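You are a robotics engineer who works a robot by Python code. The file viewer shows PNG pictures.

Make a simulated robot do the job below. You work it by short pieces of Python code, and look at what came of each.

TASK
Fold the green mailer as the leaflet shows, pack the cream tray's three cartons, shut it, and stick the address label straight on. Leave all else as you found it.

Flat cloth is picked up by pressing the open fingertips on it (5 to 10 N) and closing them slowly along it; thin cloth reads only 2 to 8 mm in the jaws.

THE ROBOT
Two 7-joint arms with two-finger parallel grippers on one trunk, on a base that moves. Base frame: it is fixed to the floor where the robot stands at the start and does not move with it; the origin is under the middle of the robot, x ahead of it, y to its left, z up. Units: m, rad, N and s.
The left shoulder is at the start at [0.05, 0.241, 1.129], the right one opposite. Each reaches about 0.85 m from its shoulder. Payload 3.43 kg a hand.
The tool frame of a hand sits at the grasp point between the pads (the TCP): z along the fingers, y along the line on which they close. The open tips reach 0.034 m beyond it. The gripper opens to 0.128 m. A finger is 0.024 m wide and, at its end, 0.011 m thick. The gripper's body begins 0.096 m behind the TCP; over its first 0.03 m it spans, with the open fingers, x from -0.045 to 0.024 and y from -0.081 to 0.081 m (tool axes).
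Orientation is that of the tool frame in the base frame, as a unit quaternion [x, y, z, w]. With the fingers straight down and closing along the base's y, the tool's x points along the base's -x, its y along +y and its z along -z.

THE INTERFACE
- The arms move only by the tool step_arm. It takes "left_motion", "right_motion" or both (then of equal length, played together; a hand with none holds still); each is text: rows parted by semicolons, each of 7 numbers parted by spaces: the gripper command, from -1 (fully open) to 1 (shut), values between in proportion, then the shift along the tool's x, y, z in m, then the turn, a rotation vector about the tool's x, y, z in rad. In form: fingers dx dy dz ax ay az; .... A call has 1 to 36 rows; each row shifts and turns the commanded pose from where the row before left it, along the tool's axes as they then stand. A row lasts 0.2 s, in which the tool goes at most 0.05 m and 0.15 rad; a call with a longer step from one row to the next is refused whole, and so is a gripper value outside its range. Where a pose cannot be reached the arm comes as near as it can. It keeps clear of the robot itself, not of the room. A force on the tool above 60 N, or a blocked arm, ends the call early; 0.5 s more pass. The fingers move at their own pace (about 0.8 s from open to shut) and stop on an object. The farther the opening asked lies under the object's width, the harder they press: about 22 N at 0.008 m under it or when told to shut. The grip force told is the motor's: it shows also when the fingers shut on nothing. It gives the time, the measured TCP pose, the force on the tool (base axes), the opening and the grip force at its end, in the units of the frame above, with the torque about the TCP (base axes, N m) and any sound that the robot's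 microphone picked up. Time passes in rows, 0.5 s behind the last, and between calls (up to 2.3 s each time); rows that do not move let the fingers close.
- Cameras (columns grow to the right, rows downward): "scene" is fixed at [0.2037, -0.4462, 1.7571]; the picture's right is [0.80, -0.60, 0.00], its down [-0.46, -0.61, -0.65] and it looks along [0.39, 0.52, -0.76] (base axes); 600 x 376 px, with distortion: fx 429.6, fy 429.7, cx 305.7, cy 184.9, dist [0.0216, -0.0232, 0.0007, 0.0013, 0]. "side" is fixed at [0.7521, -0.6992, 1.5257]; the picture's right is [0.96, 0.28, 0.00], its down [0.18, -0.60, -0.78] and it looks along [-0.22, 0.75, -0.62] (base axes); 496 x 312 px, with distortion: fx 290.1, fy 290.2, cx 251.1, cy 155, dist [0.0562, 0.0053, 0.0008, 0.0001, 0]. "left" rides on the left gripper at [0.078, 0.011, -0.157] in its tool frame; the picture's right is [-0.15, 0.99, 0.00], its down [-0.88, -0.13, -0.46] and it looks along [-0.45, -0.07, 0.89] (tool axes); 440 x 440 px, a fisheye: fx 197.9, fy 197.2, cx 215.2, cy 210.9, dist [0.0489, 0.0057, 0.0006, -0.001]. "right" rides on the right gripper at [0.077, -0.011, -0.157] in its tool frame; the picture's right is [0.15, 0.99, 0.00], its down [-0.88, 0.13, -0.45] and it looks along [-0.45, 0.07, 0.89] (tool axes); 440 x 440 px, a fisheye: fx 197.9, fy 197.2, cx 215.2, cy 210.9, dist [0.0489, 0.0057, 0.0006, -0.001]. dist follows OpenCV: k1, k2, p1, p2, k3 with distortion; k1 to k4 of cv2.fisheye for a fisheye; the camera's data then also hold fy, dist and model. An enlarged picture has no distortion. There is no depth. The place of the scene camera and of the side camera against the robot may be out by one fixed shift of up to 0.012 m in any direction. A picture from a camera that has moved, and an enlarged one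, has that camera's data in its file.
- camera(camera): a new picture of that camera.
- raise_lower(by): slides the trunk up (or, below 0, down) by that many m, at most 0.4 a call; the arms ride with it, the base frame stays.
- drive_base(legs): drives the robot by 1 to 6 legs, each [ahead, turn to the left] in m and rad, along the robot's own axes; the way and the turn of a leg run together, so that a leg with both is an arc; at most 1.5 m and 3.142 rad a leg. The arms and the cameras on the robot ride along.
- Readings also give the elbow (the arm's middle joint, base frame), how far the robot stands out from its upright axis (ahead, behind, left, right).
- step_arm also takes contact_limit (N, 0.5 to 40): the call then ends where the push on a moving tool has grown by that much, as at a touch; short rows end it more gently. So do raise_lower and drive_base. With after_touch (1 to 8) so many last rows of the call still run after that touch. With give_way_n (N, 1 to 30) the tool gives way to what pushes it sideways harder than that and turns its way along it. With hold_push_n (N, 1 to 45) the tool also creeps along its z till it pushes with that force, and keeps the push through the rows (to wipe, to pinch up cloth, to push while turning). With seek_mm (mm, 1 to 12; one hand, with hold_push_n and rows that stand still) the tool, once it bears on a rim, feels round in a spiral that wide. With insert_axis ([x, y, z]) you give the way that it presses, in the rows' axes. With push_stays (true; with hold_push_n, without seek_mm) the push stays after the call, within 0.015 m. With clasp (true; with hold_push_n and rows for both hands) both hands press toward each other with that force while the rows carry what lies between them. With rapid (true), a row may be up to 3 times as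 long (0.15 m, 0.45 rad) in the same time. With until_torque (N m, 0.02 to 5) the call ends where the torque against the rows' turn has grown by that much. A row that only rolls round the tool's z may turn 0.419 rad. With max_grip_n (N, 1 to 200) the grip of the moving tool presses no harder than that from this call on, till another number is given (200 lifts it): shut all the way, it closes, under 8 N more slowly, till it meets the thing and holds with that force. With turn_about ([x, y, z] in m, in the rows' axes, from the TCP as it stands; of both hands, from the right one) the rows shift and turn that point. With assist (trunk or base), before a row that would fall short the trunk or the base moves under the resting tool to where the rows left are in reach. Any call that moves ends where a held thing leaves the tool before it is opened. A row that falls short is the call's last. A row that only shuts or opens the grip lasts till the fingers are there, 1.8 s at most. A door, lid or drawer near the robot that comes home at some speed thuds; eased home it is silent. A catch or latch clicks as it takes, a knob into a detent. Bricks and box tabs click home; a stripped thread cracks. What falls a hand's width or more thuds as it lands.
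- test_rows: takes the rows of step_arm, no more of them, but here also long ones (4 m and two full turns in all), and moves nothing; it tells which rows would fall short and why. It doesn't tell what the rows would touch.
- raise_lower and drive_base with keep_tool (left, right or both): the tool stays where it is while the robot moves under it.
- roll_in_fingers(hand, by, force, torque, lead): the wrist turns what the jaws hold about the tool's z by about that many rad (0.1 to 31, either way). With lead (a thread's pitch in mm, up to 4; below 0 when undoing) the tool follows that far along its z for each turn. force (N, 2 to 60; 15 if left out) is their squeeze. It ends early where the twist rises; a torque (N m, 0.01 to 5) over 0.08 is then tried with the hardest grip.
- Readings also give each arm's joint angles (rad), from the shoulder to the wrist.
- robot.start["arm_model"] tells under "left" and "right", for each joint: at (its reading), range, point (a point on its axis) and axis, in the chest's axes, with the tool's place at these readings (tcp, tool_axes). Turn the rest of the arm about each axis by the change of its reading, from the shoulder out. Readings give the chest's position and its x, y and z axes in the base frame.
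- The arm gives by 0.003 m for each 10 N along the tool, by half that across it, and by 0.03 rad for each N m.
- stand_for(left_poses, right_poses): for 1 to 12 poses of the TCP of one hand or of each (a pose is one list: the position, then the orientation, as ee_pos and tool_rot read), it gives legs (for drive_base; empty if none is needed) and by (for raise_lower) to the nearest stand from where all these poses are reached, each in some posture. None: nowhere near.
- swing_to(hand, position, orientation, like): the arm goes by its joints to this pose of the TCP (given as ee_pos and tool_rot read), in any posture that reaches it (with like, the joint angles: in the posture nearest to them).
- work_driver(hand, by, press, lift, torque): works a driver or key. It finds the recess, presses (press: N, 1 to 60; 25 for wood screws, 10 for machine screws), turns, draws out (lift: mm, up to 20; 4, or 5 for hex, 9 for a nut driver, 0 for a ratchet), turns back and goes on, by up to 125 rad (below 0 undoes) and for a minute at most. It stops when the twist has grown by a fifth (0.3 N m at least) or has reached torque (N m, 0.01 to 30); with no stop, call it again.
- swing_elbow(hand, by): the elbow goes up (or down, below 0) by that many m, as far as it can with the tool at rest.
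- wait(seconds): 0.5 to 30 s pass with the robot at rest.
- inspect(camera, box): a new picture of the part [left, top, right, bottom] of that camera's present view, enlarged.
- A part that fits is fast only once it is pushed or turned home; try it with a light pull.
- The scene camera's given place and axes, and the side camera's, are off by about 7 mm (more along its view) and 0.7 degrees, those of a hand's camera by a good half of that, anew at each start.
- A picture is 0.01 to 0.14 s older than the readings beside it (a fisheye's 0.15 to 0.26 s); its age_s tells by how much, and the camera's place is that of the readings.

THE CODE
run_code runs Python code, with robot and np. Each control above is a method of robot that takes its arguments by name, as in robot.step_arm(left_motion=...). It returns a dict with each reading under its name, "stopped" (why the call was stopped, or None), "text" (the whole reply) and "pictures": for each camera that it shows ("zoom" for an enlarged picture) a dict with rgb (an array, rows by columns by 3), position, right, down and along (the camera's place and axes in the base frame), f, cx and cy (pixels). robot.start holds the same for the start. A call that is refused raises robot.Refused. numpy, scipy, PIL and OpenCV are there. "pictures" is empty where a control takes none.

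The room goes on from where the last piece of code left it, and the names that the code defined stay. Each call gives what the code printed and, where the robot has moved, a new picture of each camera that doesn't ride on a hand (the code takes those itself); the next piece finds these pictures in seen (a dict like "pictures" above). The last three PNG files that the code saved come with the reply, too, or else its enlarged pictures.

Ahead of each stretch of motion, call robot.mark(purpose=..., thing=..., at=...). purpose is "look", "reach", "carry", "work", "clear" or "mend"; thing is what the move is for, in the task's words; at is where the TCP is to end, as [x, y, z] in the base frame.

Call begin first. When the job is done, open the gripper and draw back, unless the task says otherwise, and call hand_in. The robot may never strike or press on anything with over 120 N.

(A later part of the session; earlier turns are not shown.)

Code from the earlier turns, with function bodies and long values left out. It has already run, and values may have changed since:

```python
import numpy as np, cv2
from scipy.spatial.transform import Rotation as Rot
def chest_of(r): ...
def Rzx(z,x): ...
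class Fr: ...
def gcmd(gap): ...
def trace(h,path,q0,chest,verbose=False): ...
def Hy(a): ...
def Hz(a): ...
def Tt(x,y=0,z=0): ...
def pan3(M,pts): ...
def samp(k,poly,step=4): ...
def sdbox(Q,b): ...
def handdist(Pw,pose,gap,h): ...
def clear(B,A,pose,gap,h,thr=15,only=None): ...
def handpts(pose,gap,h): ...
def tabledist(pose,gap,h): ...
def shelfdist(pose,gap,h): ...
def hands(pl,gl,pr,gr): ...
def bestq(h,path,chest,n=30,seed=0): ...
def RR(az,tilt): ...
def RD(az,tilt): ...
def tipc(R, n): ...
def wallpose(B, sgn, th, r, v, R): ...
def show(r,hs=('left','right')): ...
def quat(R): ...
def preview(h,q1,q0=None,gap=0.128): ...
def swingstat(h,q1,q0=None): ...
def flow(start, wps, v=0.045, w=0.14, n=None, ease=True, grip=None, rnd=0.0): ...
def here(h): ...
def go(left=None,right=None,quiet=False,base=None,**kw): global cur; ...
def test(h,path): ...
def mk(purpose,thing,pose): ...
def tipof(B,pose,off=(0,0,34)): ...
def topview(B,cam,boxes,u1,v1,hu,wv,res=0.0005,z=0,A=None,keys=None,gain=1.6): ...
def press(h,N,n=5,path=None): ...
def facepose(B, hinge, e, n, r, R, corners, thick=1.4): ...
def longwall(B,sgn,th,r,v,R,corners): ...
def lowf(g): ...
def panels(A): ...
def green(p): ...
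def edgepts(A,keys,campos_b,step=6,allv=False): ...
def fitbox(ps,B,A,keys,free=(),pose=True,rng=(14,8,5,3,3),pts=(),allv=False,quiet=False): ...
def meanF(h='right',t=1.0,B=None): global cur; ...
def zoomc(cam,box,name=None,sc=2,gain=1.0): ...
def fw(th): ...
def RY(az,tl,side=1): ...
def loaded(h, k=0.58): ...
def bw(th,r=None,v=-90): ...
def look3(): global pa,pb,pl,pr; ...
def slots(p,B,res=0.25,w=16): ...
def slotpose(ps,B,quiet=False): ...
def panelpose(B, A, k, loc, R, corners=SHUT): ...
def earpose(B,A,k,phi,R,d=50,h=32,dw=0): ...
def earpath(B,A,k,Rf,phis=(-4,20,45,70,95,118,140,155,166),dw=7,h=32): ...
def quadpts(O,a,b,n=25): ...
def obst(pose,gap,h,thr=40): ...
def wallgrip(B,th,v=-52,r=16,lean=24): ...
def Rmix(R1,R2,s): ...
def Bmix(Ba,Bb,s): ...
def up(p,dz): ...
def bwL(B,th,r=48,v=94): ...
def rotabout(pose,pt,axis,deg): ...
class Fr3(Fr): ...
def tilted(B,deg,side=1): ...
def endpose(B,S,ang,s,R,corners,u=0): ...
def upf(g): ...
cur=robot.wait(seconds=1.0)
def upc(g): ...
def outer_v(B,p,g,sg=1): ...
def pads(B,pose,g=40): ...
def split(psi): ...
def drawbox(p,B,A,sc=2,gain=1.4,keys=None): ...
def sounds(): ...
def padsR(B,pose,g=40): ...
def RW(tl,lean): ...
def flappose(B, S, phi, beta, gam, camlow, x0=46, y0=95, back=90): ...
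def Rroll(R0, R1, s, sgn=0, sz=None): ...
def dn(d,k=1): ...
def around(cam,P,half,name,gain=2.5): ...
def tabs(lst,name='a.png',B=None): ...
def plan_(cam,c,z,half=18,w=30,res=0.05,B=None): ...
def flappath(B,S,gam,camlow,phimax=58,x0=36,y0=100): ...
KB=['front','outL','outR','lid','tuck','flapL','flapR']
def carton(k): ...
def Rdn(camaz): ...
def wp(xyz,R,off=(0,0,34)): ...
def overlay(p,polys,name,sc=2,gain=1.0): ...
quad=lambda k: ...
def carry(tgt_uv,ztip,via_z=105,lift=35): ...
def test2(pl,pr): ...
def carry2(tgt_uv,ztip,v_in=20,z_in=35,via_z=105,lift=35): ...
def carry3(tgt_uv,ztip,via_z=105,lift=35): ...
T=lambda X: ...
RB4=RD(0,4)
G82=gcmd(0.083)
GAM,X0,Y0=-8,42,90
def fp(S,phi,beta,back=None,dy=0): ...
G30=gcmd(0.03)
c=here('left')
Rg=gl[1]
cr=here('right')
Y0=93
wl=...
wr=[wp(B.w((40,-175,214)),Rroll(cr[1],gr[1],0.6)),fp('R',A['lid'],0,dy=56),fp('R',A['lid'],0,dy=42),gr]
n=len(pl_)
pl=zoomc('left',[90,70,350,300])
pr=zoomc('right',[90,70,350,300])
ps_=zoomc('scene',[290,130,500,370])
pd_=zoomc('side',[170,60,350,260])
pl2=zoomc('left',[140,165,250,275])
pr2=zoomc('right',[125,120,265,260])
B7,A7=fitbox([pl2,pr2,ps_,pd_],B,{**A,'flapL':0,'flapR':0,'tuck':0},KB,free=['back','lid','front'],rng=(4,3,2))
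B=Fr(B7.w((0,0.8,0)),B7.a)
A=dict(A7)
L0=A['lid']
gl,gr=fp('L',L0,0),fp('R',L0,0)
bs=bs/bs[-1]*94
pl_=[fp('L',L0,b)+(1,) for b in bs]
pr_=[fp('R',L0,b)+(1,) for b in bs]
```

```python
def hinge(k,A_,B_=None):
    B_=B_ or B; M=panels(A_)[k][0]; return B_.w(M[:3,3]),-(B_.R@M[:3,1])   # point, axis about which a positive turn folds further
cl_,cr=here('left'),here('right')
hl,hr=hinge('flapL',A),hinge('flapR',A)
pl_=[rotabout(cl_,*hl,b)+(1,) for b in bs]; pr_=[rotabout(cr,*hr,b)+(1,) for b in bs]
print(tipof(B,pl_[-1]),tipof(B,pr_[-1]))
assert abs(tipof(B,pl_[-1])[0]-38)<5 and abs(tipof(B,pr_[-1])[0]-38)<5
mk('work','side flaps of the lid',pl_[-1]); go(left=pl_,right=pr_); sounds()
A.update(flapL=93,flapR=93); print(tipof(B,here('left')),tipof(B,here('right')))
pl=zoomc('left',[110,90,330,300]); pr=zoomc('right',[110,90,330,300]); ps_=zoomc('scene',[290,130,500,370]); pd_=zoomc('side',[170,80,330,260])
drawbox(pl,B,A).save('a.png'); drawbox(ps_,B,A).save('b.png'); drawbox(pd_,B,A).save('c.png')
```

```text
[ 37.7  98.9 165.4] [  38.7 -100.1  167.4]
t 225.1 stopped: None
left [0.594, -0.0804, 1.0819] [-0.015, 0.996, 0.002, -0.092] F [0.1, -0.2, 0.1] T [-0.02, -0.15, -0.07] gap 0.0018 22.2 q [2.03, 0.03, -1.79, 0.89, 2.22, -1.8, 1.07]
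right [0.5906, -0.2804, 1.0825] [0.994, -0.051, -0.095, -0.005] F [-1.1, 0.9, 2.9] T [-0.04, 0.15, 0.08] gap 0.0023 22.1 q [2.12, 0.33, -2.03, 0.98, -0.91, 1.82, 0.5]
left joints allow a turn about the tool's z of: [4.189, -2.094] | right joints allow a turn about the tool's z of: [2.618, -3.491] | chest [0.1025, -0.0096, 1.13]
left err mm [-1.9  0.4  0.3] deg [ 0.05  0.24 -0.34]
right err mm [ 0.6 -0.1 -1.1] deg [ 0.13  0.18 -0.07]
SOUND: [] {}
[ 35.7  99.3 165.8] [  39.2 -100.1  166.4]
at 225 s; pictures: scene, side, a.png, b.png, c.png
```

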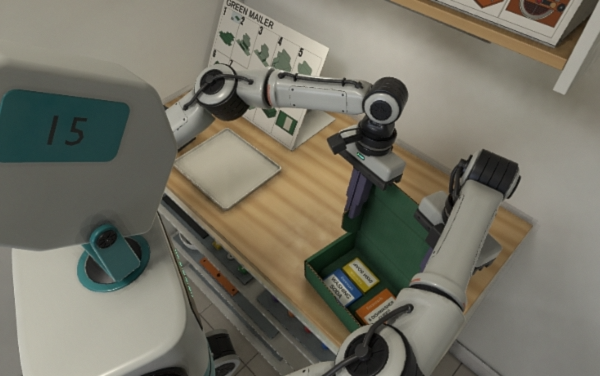

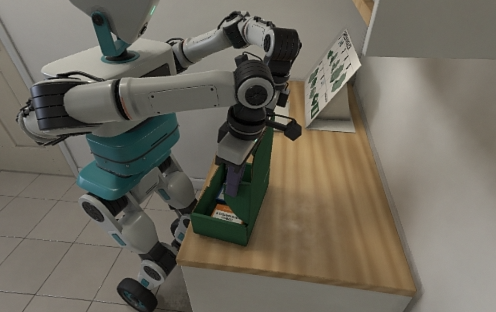

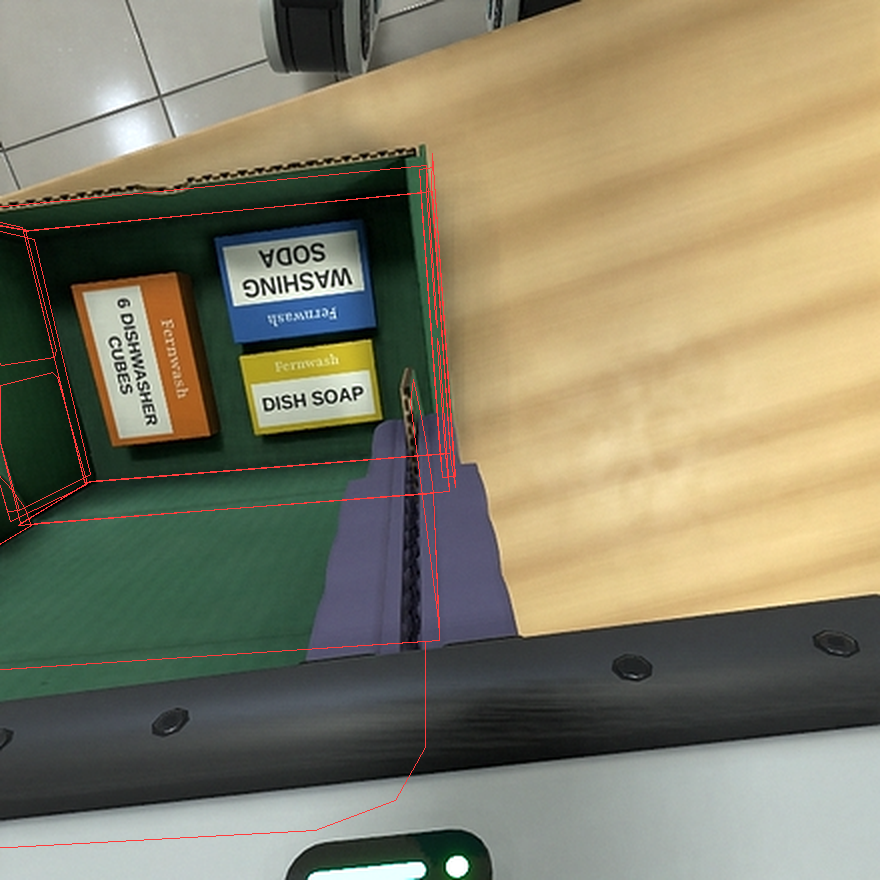

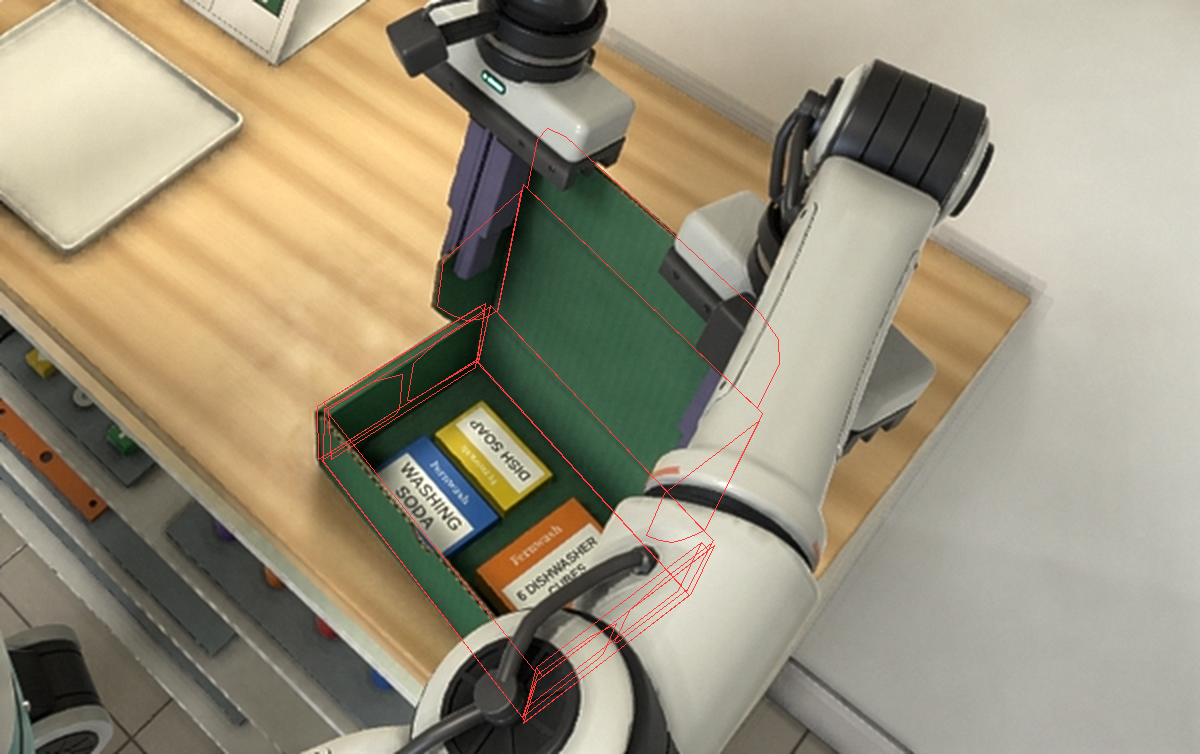

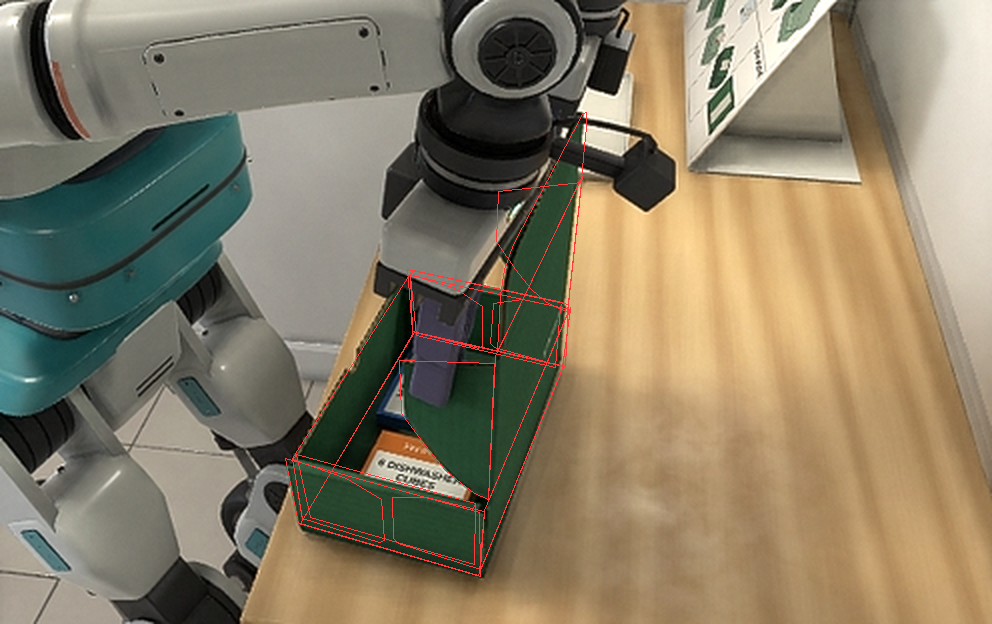

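```python
B8,A8=fitbox([pl,ps_,pd_],B,A,['front','outL','outR','lid','tuck','flapL','flapR'],free=['lid','back','flapL','flapR'],rng=(6,4,3,2))
drawbox(pl,B8,A8).save('a.png'); drawbox(pd_,B8,A8).save('c.png')
print(tipof(B8,here('left')),tipof(B8,here('right')))
hh=hinge('lid',A8,B8); cl_,cr=here('left'),here('right')
ph=np.cumsum([0.5]+[1]*7+[0.5]); ph=ph/ph[-1]*(48-(A8['back']+A8['lid']-90)-0)
print(ph[-1])
pl_=[rotabout(cl_,*hh,b)+(1,) for b in ph]; pr_=[rotabout(cr,*hh,b)+(1,) for b in ph]
A9={**A8,'lid':A8['lid']+ph[-1]}
print(tipof(B8,pl_[-1]),tipof(B8,pr_[-1]),clear(B8,A9,pl_[-1],0.02,'left',thr=20),clear(B8,A9,pr_[-1],0.02,'right',thr=20))
test2(pl_,pr_)
for h,p in (('left',pl_),('right',pr_)):
    wd=[(p[-1][0]-p[-1][1][:,2]*d,p[-1][1]) for d in (0.02,0.04)]
    t=trace(h,p+wd,cur[h+'_joint angles'],chest_of(cur)); print([(x[0].round(2).tolist(),round(x[1],3)) for x in t[-3:]])
```

```text
fit d(u,v,deg) [-1.57 -6.09  2.18] {'lid': 4.5, 'back': 83.9, 'flapL': 89.5, 'flapR': 98.9} n 170 med 0.46
[ 41.2 103.9 165.8] [ 37.2 -95.5 166.4]
49.60840681700482
[-17.4 103.9 103.5] [-20.5 -95.5 100.9] {'lid': (np.float64(19.2), 'fing-'), 'tuck': (np.float64(8.8), 'fing-'), 'flapL': (np.float64(7.0), 'tip-')} {'tuck': (np.float64(10.3), 'fing-'), 'flapR': (np.float64(7.9), 'tip-'), 'outR': (np.float64(18.3), 'tip+'), 'stripR': (np.float64(18.3), 'tip+'), 'inR': (np.float64(18.8), 'tip+')}
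9 rows: every row is in reach
[([2.43, 0.01, -1.99, 2.05, 1.6, -1.22, 2.16], np.float64(0.0)), ([2.46, 0.02, -1.94, 2.06, 1.65, -1.25, 2.14], np.float64(0.0)), ([2.5, 0.03, -1.9, 2.07, 1.7, -1.28, 2.13], np.float64(0.0))]
[([2.44, 1.01, -2.25, 2.4, -1.87, 1.03, 1.38], np.float64(0.0)), ([2.49, 1.04, -2.22, 2.43, -1.8, 1.07, 1.35], np.float64(0.0)), ([2.55, 1.07, -2.2, 2.45, -1.72, 1.11, 1.32], np.float64(0.0))]
at 225 s; pictures: scene, side, a.png, c.png
```

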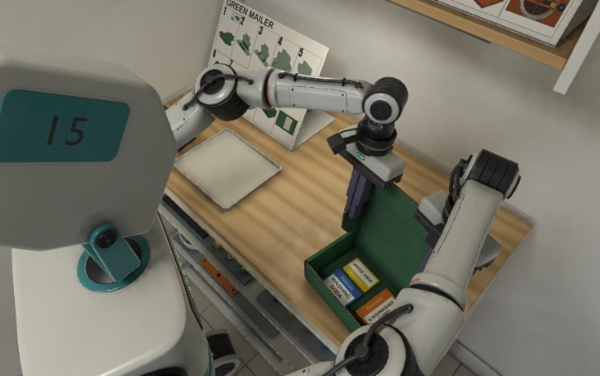

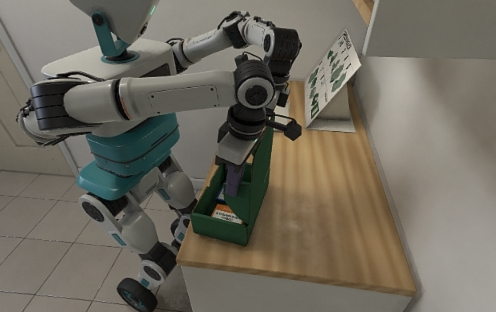

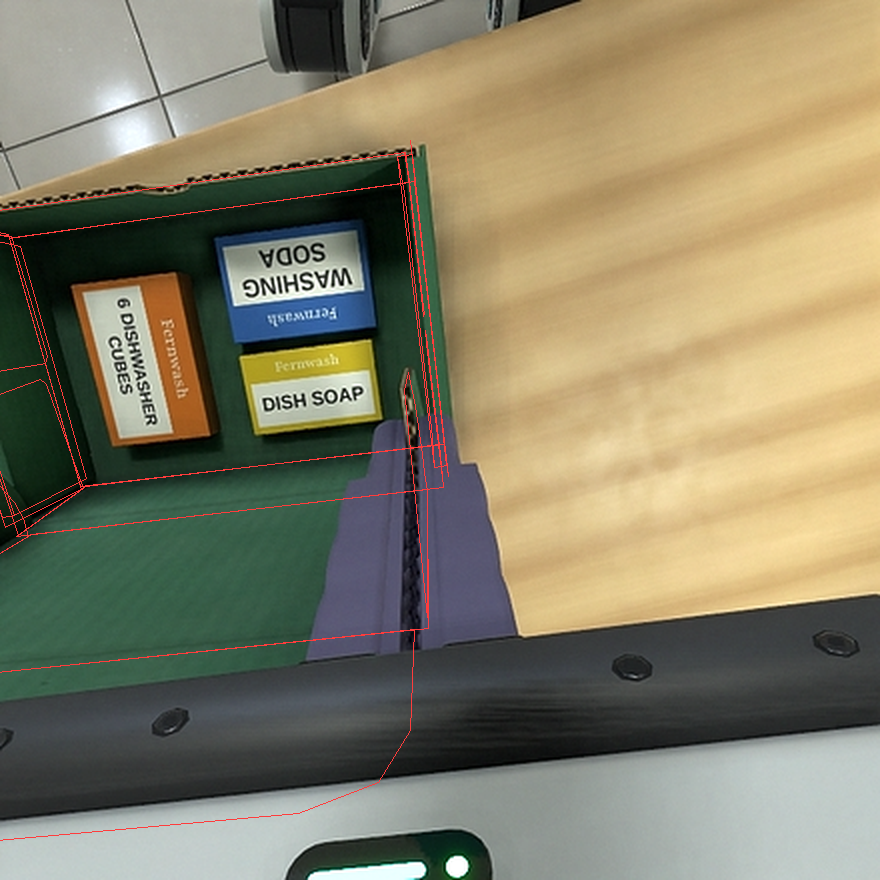

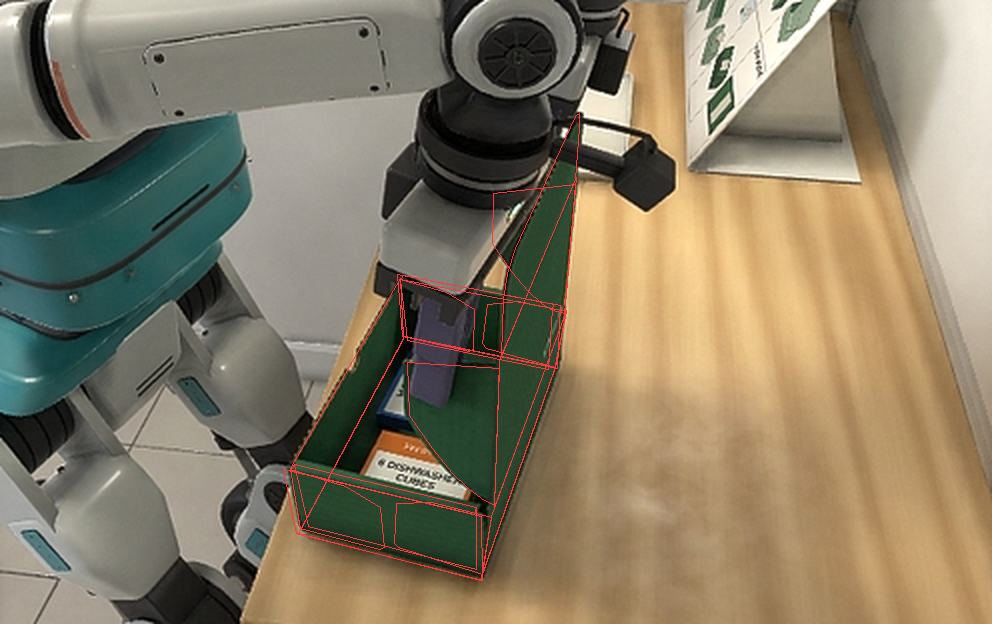

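```python
def moved(B_,du,dv,deg,about=(0,0)):
    a=B_.a+np.radians(deg); pv=B_.w((about[0]+du,about[1]+dv,0)); return Fr(pv-Rot.from_euler('z',a).as_matrix()@np.array([about[0],about[1],0])/1000,a)
B8=moved(B,-1.2,0,1.3,(76,0)); A8={**A,'front':90}
print(tipof(B8,here('left')),tipof(B8,here('right')))
pl=zoomc('left',[130,110,270,250]); drawbox(pl,B8,A8).save('a.png')
pd2=zoomc('side',[180,170,280,260]); drawbox(pd2,B8,A8).save('b.png')
pr=zoomc('right',[150,130,290,270]); drawbox(pr,B8,A8).save('c.png')
```

```text
[ 39.1 100.1 165.8] [ 38.2 -99.3 166.4]
at 225 s; pictures: a.png, b.png, c.png
```

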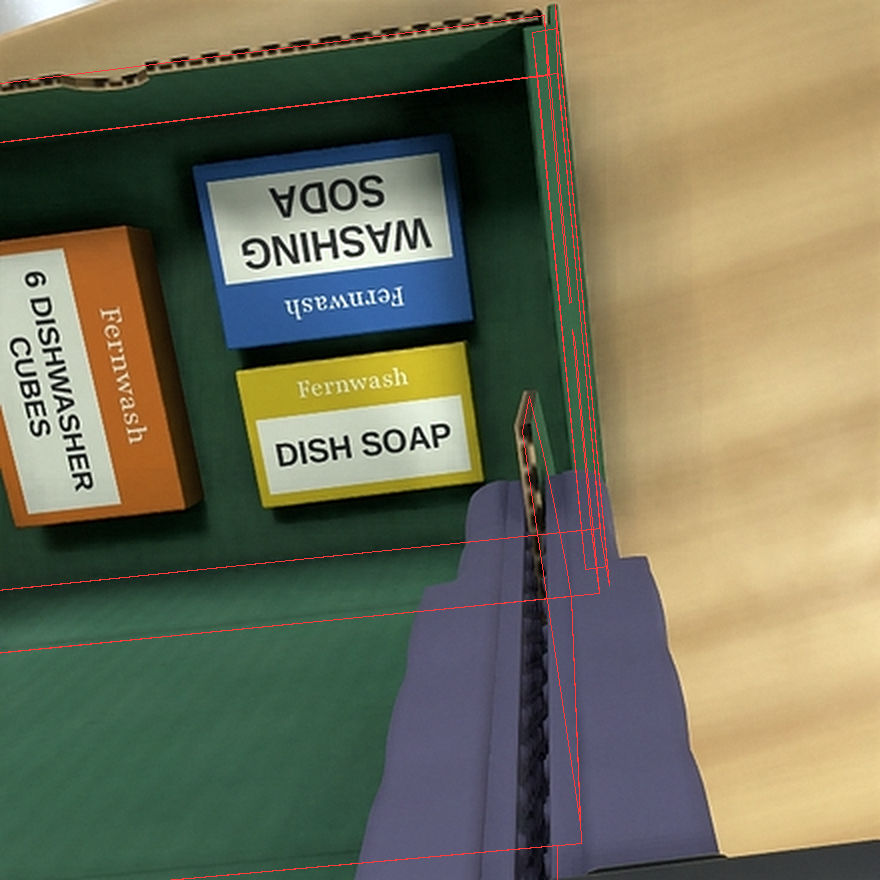

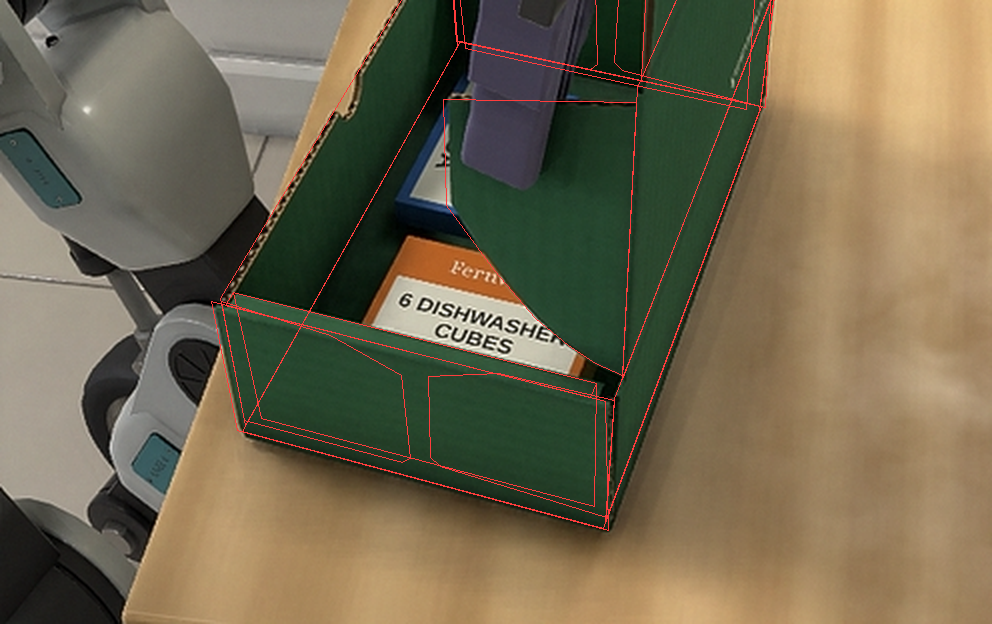

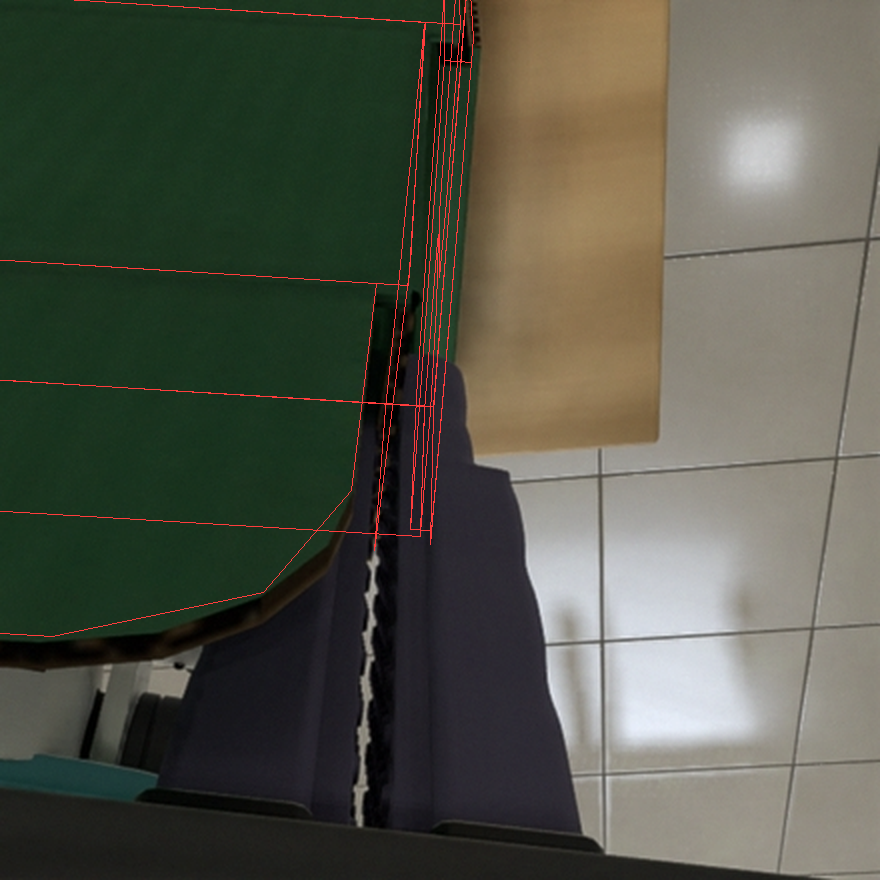

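```python
B,A=B8,A8
hh=hinge('lid',A); cl_,cr=here('left'),here('right')
ph=np.cumsum([0.5]+[1]*8+[0.5]); ph=ph/ph[-1]*49.5
pl_=[rotabout(cl_,*hh,b)+(1,) for b in ph]; pr_=[rotabout(cr,*hh,b)+(1,) for b in ph]
mk('work','lid of the mailer',pl_[-1]); go(left=pl_,right=pr_); sounds()
A['lid']+=49.5; print(A,tipof(B,here('left')),tipof(B,here('right')))
pl=zoomc('left',[110,70,330,300]); pr=zoomc('right',[110,70,330,300]); ps_=zoomc('scene',[290,160,500,370]); pd_=zoomc('side',[160,110,310,260])
drawbox(pl,B,A).save('a.png'); drawbox(pr,B,A).save('b.png'); drawbox(pd_,B,A).save('c.png')
```

```text
t 227.6 stopped: None
left [0.5081, -0.0792, 1.015] [-0.017, 0.943, -0.01, 0.332] F [1.0, 1.6, -1.2] T [0.1, 0.02, 0.1] gap 0.0018 22.3 q [2.42, 0.03, -1.98, 2.06, 1.59, -1.22, 2.15]
right [0.5035, -0.278, 1.0139] [0.941, -0.044, 0.334, -0.021] F [0.3, -0.1, 3.1] T [-0.02, -0.03, 0.05] gap 0.0023 21.8 q [2.4, 1.01, -2.19, 2.41, -1.87, 1.07, 1.39]
left joints allow a turn about the tool's z of: [5.061, -0.873] | right joints allow a turn about the tool's z of: [1.571, -4.363] | chest [0.1028, -0.0097, 1.13]
left err mm [0.6 0.1 0.9] deg [-0.12  0.14  0.33]
right err mm [-0.4  1.3  0. ] deg [ 0.02 -0.48  0.09]
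SOUND: [] {}
{'front': 90, 'back': np.float64(86.70262933588423), 'earBR': 90, 'lid': np.float64(50.39194733683883), 'earFR': 90, 'earFL': 90, 'earBL': 90, 'outL': 90, 'stripL': 90, 'inL': 90, 'outR': 90, 'stripR': 90, 'inR': 90, 'tuck': 0, 'flapL': 93, 'flapR': 93} [-19.2 100.2 105.8] [-21.1 -98.  104.8]
at 228 s; pictures: scene, side, a.png, b.png, c.png
```

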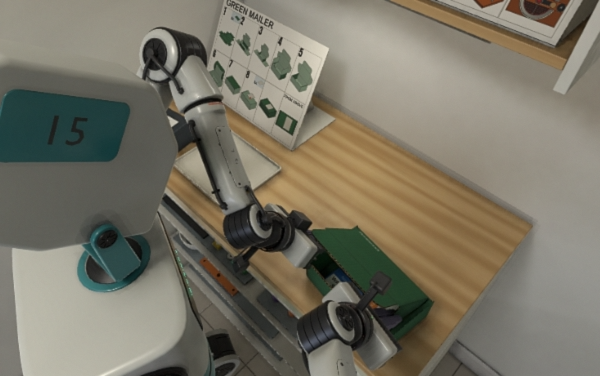

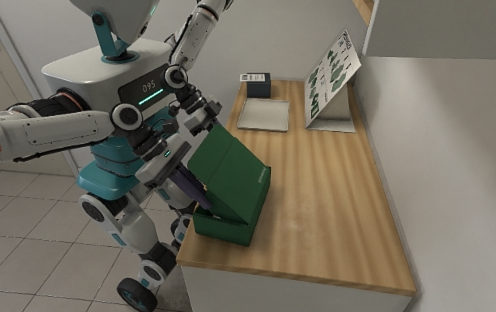

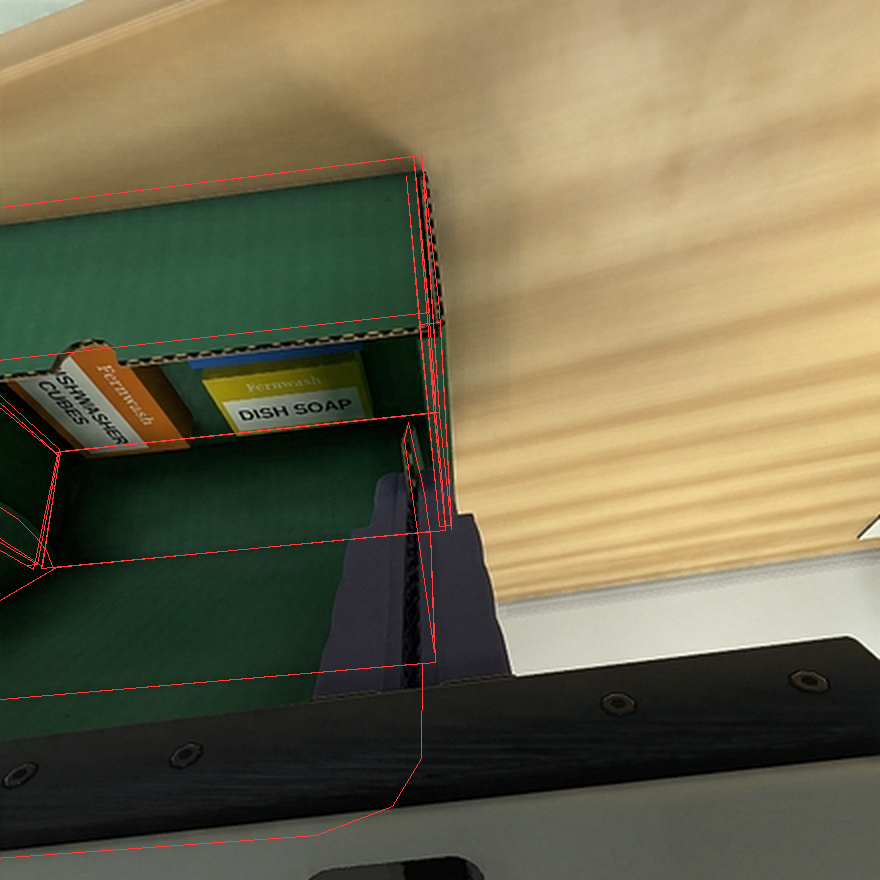

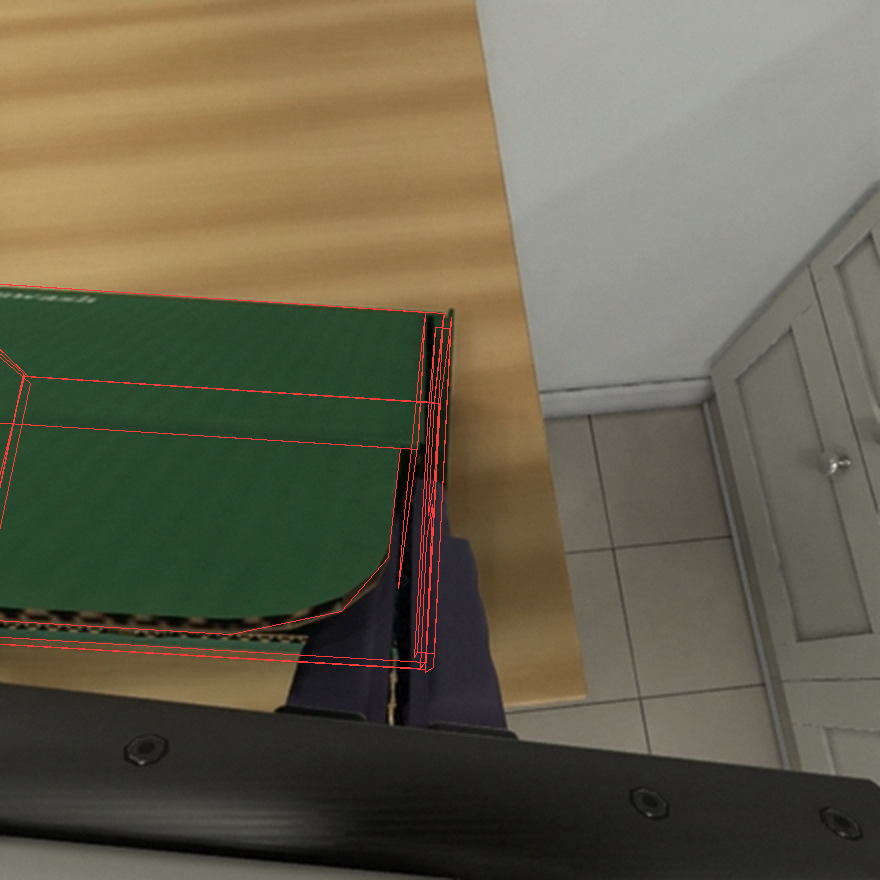

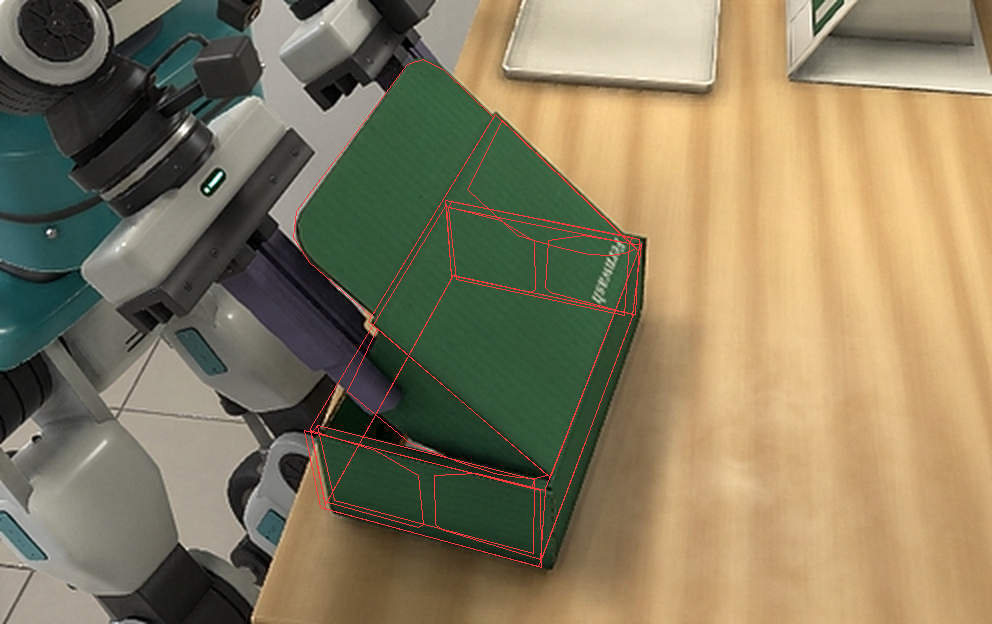

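```python
B9=moved(B,6,0.8,0); A9={**A,'back':91.3,'lid':46.0}
pd2=zoomc('side',[185,185,265,255]); drawbox(pd2,B9,A9,keys=['outR','lid','flapR']).save('a.png')
zoomc('left',[190,155,240,205],'b.png',2,2.2)
hh=hinge('lid',A9,B9); cl_,cr=here('left'),here('right')
for ex in (4,7):
    p=rotabout(cr,*hh,ex); q=rotabout(cl_,*hh,ex)
    wd=lambda p:[(p[0]-p[1][:,2]*d,p[1],None) for d in (0,0.018,0.036)]
    print(ex); test2(wd(q),wd(p))
```

```text
4
3 rows: right hand would fall short: row 3 (row 3: joint 4 at its end (1 is at the shoulder); short by 0.015 m and 0.0 rad; the last pose is in reach with the trunk moved by -0.05 m; with assist the robot looks for a place from which the rows are in reach)
7
3 rows: right hand would fall short: row 2, 3 (row 2: joint 4 at its end (1 is at the shoulder); short by 0.016 m and 0.0 rad; the last pose is in reach with the trunk moved by -0.1 m; with assist the robot looks for a place from which the rows are in reach)
at 228 s; pictures: scene, side, a.png, b.png
```

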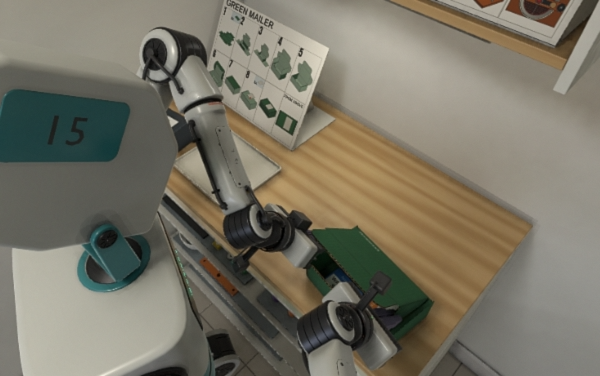

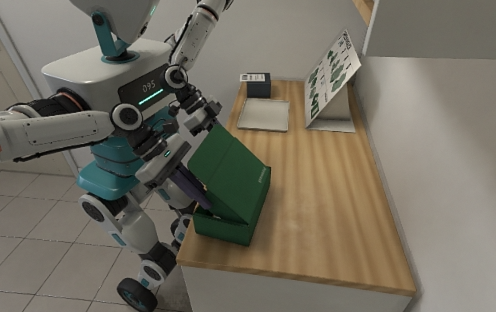

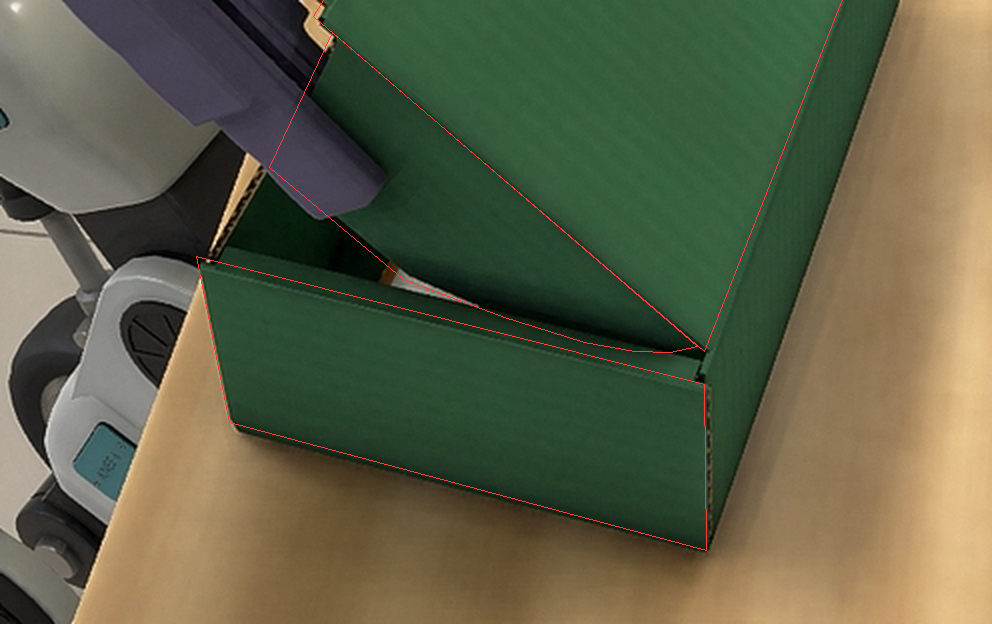

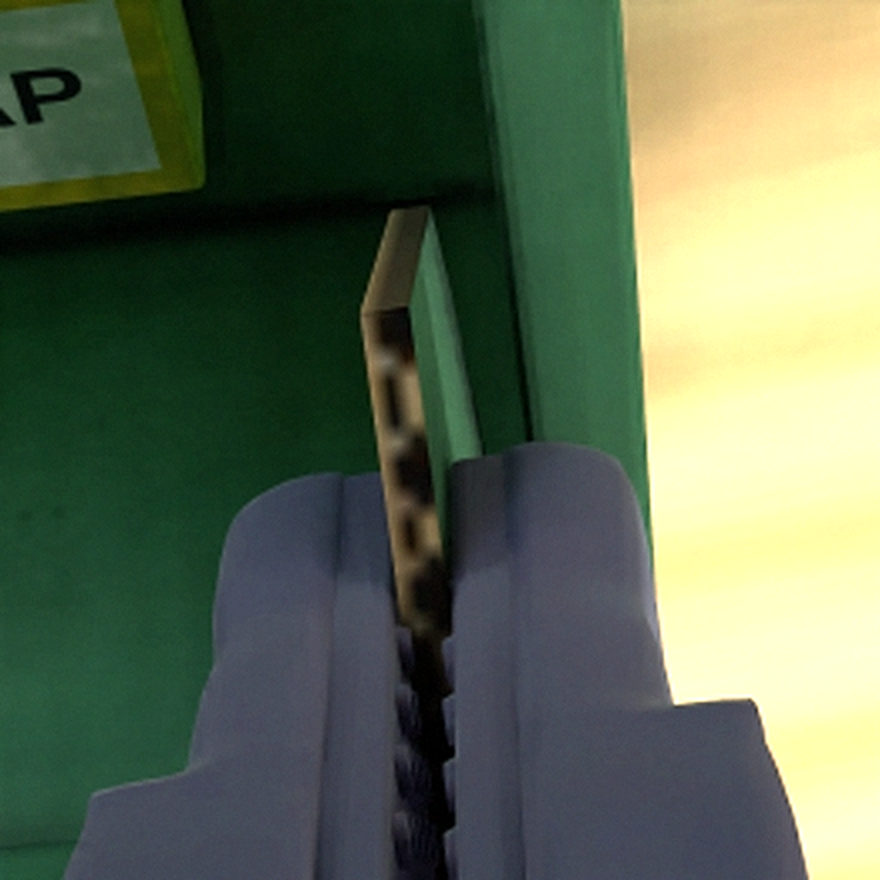

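```python
B,A=B9,dict(A9)
def back_(p,d): return (p[0]-p[1][:,2]*d/1000,p[1])
def shift(p,d,B_=None): return (p[0]+(B_ or B).R@np.array(d,float)/1000,p[1])
def tuckpose(phi,beta,xt=46,vt=74,lean=0,back=None,B_=None):
    # left hand pinching the tuck from its left side; phi: lid angle over the shut position
    bk=back or A['back']; M=panels({'back':bk,'lid':180-bk-phi,'tuck':beta})['tuck'][0]; ex=M[:3,0]; l=np.radians(lean)
    z=np.array([0,-1,0])*np.cos(l)+ex*np.sin(l)
    return (B_ or B).pose(M[:3,3]+ex*xt+np.array([0,vt,0]),Rzx(z,-ex))
cl_,cr=here('left'),here('right'); G16=gcmd(0.016); G90=gcmd(0.09)
RS=RR(0,0); stop=B.pose((88.5,-10,30),RS)
w1=back_(cr,33); w1=rotabout(w1,w1[0]+w1[1][:,2]*0.034,w1[1][:,0],0)
wr=[w1,wp(B.w((-38,-140,135)),B.R@RR(12,33)),wp(B.w((30,-150,140)),B.R@RR(20,16)),B.pose((92,-45,112),RS),B.pose((92,-10,80),RS),stop]
pr_=flow(cr,wr,v=0.03,w=0.13,rnd=0.008); pr_=[p[:2]+(G16 if tipof(B,p)[0]<60 else G90,) for p in pr_]
t=trace('right',pr_,cur['right_joint angles'],chest_of(cur))
for p,x in zip(pr_,t): print(tipof(B,p),x[0].round(2),round(x[1],3),clear(B,A,p,0.016 if p[2]==G16 else 0.09,'right',thr=12))
test('right',pr_)
low=rotabout(cl_,*hinge('lid',A),7); A1={**A,'lid':A['lid']+7}; phi=180-A1['back']-A1['lid']; print('phi',phi)
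for lean in (0,15,-15):
  for sg in (1,-1):
    g0=tuckpose(phi,0,lean=lean); pre=back_(g0,45)
    mids=[wp(B.w(tp),Rroll(low[1],g0[1],s,sg)) for tp,s in (((-50,145,130),0.15),((-62,150,160),0.6))]
    pth=flow(low,[back_(low,34)]+mids+[pre,g0],v=0.03,w=0.14)+[tuckpose(phi-4*b/100,b,lean=lean) for b in range(10,101,10)]
    t=trace('left',pth,cur['left_joint angles'],chest_of(cur)); print(lean,sg,len(pth),round(max(x[1] for x in t),3),round(min(x[3].min() for x in t),2),t[-11][0].round(2),t[-1][0].round(2),t[-1][2][3].round(2))
```

```text
[-36.3 -99.1 116.2] [ 2.44  1.03 -2.17  2.43 -1.82  1.1   1.38] 0.0 {'tuck': (np.float64(9.7), 'fing-'), 'flapR': (np.float64(5.7), 'tip+')}
[ -46.3 -105.8  131.1] [ 2.5   1.09 -2.16  2.43 -1.71  1.12  1.24] 0.0 {'tuck': (np.float64(8.0), 'fing-'), 'flapR': (np.float64(1.4), 'tip-')}
[ -42.  -123.1  133.1] [ 2.51  1.16 -2.18  2.35 -1.6   1.12  0.94] 0.0 {'tuck': (np.float64(7.3), 'fing-'), 'flapR': (np.float64(1.5), 'tip-')}
[ -35.8 -139.2  135. ] [ 2.51  1.18 -2.18  2.24 -1.49  1.13  0.67] 0.0 {}
[ -11.7 -143.7  136.6] [ 2.45  1.04 -2.17  2.05 -1.34  1.15  0.5 ] 0.0 {}
[  13.7 -147.4  138.5] [ 2.38  0.9  -2.15  1.82 -1.2   1.22  0.32] 0.0 {}
[  34.9 -141.9  137.7] [ 2.31  0.76 -2.13  1.64 -1.12  1.28  0.25] 0.0 {}
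[  48.7 -118.9  131.3] [ 2.27  0.63 -2.13  1.53 -1.07  1.31  0.33] 0.0 {}
[ 62.5 -95.7 125.1] [ 2.22  0.5  -2.13  1.4  -1.02  1.35  0.4 ] 0.0 {}
[ 76.1 -72.4 119. ] [ 2.16  0.37 -2.13  1.25 -0.97  1.41  0.45] 0.0 {}
[ 89.5 -48.9 112.7] [ 2.1   0.23 -2.13  1.06 -0.92  1.49  0.49] 0.0 {}
[ 92.  -27.   95.5] [ 2.07  0.18 -2.13  1.04 -0.92  1.47  0.53] 0.0 {}
[ 91.5 -10.2  73.7] [ 2.04  0.15 -2.13  1.06 -0.93  1.42  0.57] 0.0 {'back': (np.float64(8.9), 'tip-'), 'lid': (np.float64(8.9), 'tip+')}
[ 89.5 -10.   44.6] [ 2.    0.16 -2.15  1.11 -0.95  1.36  0.59] 0.0 {'back': (np.float64(6.1), 'tip+'), 'lid': (np.float64(6.7), 'tip+')}
[ 88.5 -10.   30. ] [ 1.98  0.16 -2.16  1.12 -0.96  1.33  0.6 ] 0.0 {'back': (np.float64(4.7), 'tip-'), 'lid': (np.float64(5.7), 'tip+')}
right 15 rows: every row is in reach
phi 35.7
0 1 31 0.085 0.04 [ 1.74  1.04 -2.03  2.26  0.85  0.35 -0.38] [ 1.15  1.02 -1.6   2.11  0.25  0.35 -1.86] [0.4  0.44 1.06]
0 -1 48 0.452 0.04 [ 0.45  0.95 -0.99  2.34  2.82 -0.12  2.96] [ 0.59  0.92 -0.93  2.11  2.39 -0.44  2.15] [0.35 0.43 0.97]
15 1 32 0.091 0.04 [ 0.61  0.78 -0.75  2.    2.5  -0.75 -2.29] [ 1.95  0.85 -2.32  2.1   0.6   0.43 -1.92] [0.43 0.4  1.2 ]
15 -1 48 0.407 0.04 [ 2.26 -0.36  2.53  2.02 -1.4  -1.97  2.56] [ 2.15 -0.36  2.53  2.03 -1.38 -1.97  0.7 ] [0.43 0.08 1.28]
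-15 1 30 0.086 0.04 [ 1.36  1.1  -1.47  2.47  0.69 -0.24 -0.19] [ 0.16  0.67 -0.61  2.06 -0.72  0.53 -1.27] [0.28 0.39 0.89]
-15 -1 48 0.372 0.04 [-1.11 -0.36 -0.45  2.47  1.32 -0.92  2.96] [-0.08 -0.11  0.02  2.06  1.61 -1.31  2.32] [0.18 0.19 0.82]
at 228 s; pictures: scene, side
```

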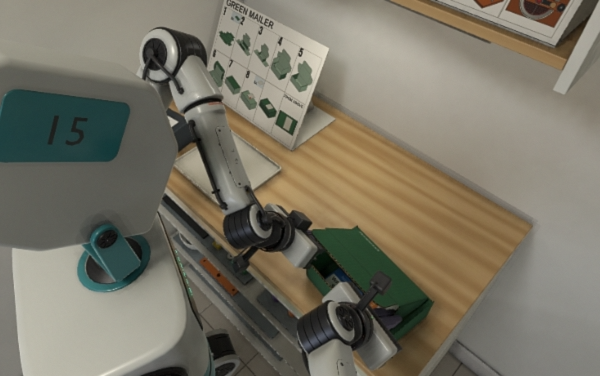

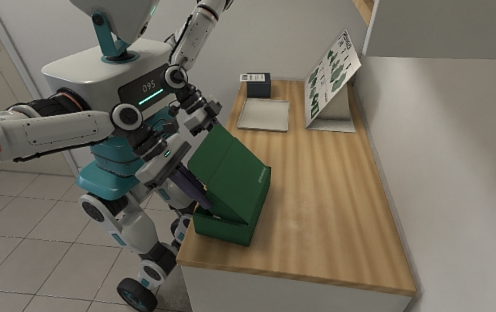

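```python
def tuckposeR(phi,beta,xt=46,vt=-73,back=None,B_=None):
    bk=back or A['back']; M=panels({'back':bk,'lid':180-bk-phi,'tuck':beta})['tuck'][0]; ex=M[:3,0]
    return (B_ or B).pose(M[:3,3]+ex*xt+np.array([0,vt,0]),Rzx((0,1,0),-ex))
phi=180-A['back']-A['lid']; print(phi)
Mf=panels(A)['flapR'][0]; fx_,fy_=Mf[:3,0],Mf[:3,1]
w1=shift(cr,fx_*6+fy_*34); w2=shift(w1,(0,-16,0))
g0=tuckposeR(phi,0); pre=back_(g0,45); print(tipof(B,w1),tipof(B,g0))
for sg in (1,-1):
    mids=[wp(B.w(tp),Rroll(cr[1],g0[1],s,sg,sz)) for tp,s,sz in (((-48,-142,135),0.08,0.15),((-58,-150,170),0.55,0.65))]
    pth=flow(cr,[w1],v=0.018,ease=False)+flow(w1,[w2]+mids+[pre,g0],v=0.025,w=0.145,rnd=0.005); n=len(pth)
    pth2=pth+[tuckposeR(phi-(phi-32)*min(1,b/40),b) for b in range(10,101,10)]
    t=trace('right',pth2,cur['right_joint angles'],chest_of(cur)); print(sg,n,round(max(x[1] for x in t),3),round(min(x[3].min() for x in t),2),t[-11][0].round(2),t[-1][0].round(2),t[-1][2][3].round(2))
    if n<30:
        prT=pth
        for p,x in zip(pth,t): print(tipof(B,p),x[0].round(2),clear(B,A,p,0.016 if tipof(B,p)[2]<140 else 0.03,'right',thr=12),hands(cl_,0.003,p,0.03)[0])
test('right',prT)
```

```text
42.7
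[-56.1 -98.5 123.5] [-66.9 -73.  197.7]
1 20 0.007 0.04 [ 1.94  1.15 -2.22  1.57  0.21  1.39  0.43] [ 1.49  1.13 -1.93  1.47  0.09  1.4  -1.63] [ 0.21 -0.55  1.11]
[-41.6 -98.6 114.1] [ 2.45  1.04 -2.18  2.46 -1.83  1.11  1.39] {'flapR': (np.float64(5.5), 'tip+')} 65.7
[-56.1 -98.5 123.5] [ 2.49  1.07 -2.16  2.47 -1.76  1.14  1.37] {'flapR': (np.float64(8.0), 'tip+')} 66.0
[ -56.1 -110.6  123.5] [ 2.51  1.12 -2.18  2.47 -1.76  1.14  1.31] {'flapR': (np.float64(3.7), 'tip-')} 78.2
[ -52.3 -127.3  128.6] [ 2.52  1.3  -2.19  2.43 -1.67  1.09  1.1 ] {'flapR': (np.float64(9.4), 'tip-')} 107.9
[ -48.3 -141.4  134.9] [ 2.52  1.43 -2.2   2.33 -1.52  1.04  0.88] {} 139.4
[ -49.6 -142.6  138.7] [ 2.51  1.47 -2.2   2.25 -1.35  1.03  0.77] {} 156.5
[ -51.2 -143.3  142.7] [ 2.49  1.49 -2.2   2.16 -1.18  1.03  0.67] {} 167.2
[ -52.7 -144.1  147.3] [ 2.47  1.5  -2.21  2.07 -1.02  1.04  0.58] {} 166.6
[ -54.2 -145.1  152.4] [ 2.44  1.5  -2.22  1.99 -0.86  1.05  0.49] {} 167.0
[ -55.6 -146.4  158. ] [ 2.4   1.5  -2.23  1.9  -0.7   1.08  0.42] {} 168.5
[ -56.9 -148.1  163.9] [ 2.35  1.48 -2.24  1.82 -0.54  1.12  0.35] {} 171.0
[ -58.1 -149.4  170.1] [ 2.28  1.46 -2.25  1.75 -0.39  1.16  0.29] {} 174.0
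[ -60.1 -143.5  174.3] [ 2.22  1.4  -2.25  1.68 -0.27  1.23  0.3 ] {} 169.9
[ -61.9 -137.5  178.8] [ 2.16  1.34 -2.24  1.61 -0.15  1.3   0.31] {} 166.0
[ -63.6 -131.7  183.7] [ 2.1   1.29 -2.24  1.55 -0.05  1.37  0.34] {} 162.4
[ -65.1 -126.3  188.8] [ 2.03  1.24 -2.24  1.5   0.05  1.43  0.37] {} 159.3
[ -66.2 -121.2  194.1] [ 1.97  1.19 -2.24  1.46  0.14  1.5   0.41] {} 156.3
[ -66.9 -109.6  197.7] [ 1.93  1.16 -2.23  1.46  0.2   1.51  0.44] {} 144.6
[-66.9 -85.2 197.7] [ 1.94  1.16 -2.23  1.54  0.21  1.43  0.43] {} 120.7
[-66.9 -73.  197.7] [ 1.94  1.15 -2.22  1.57  0.21  1.39  0.43] {} 108.8
-1 41 0.554 0.04 [ 0.96 -0.08  0.93  2.14 -0.85  1.97 -2.96] [ 2.01  0.11  2.53  1.6   1.27  1.97 -2.5 ] [ 0.38 -0.35  1.25]
right 20 rows: every row is in reach
at 228 s; pictures: scene, side
```

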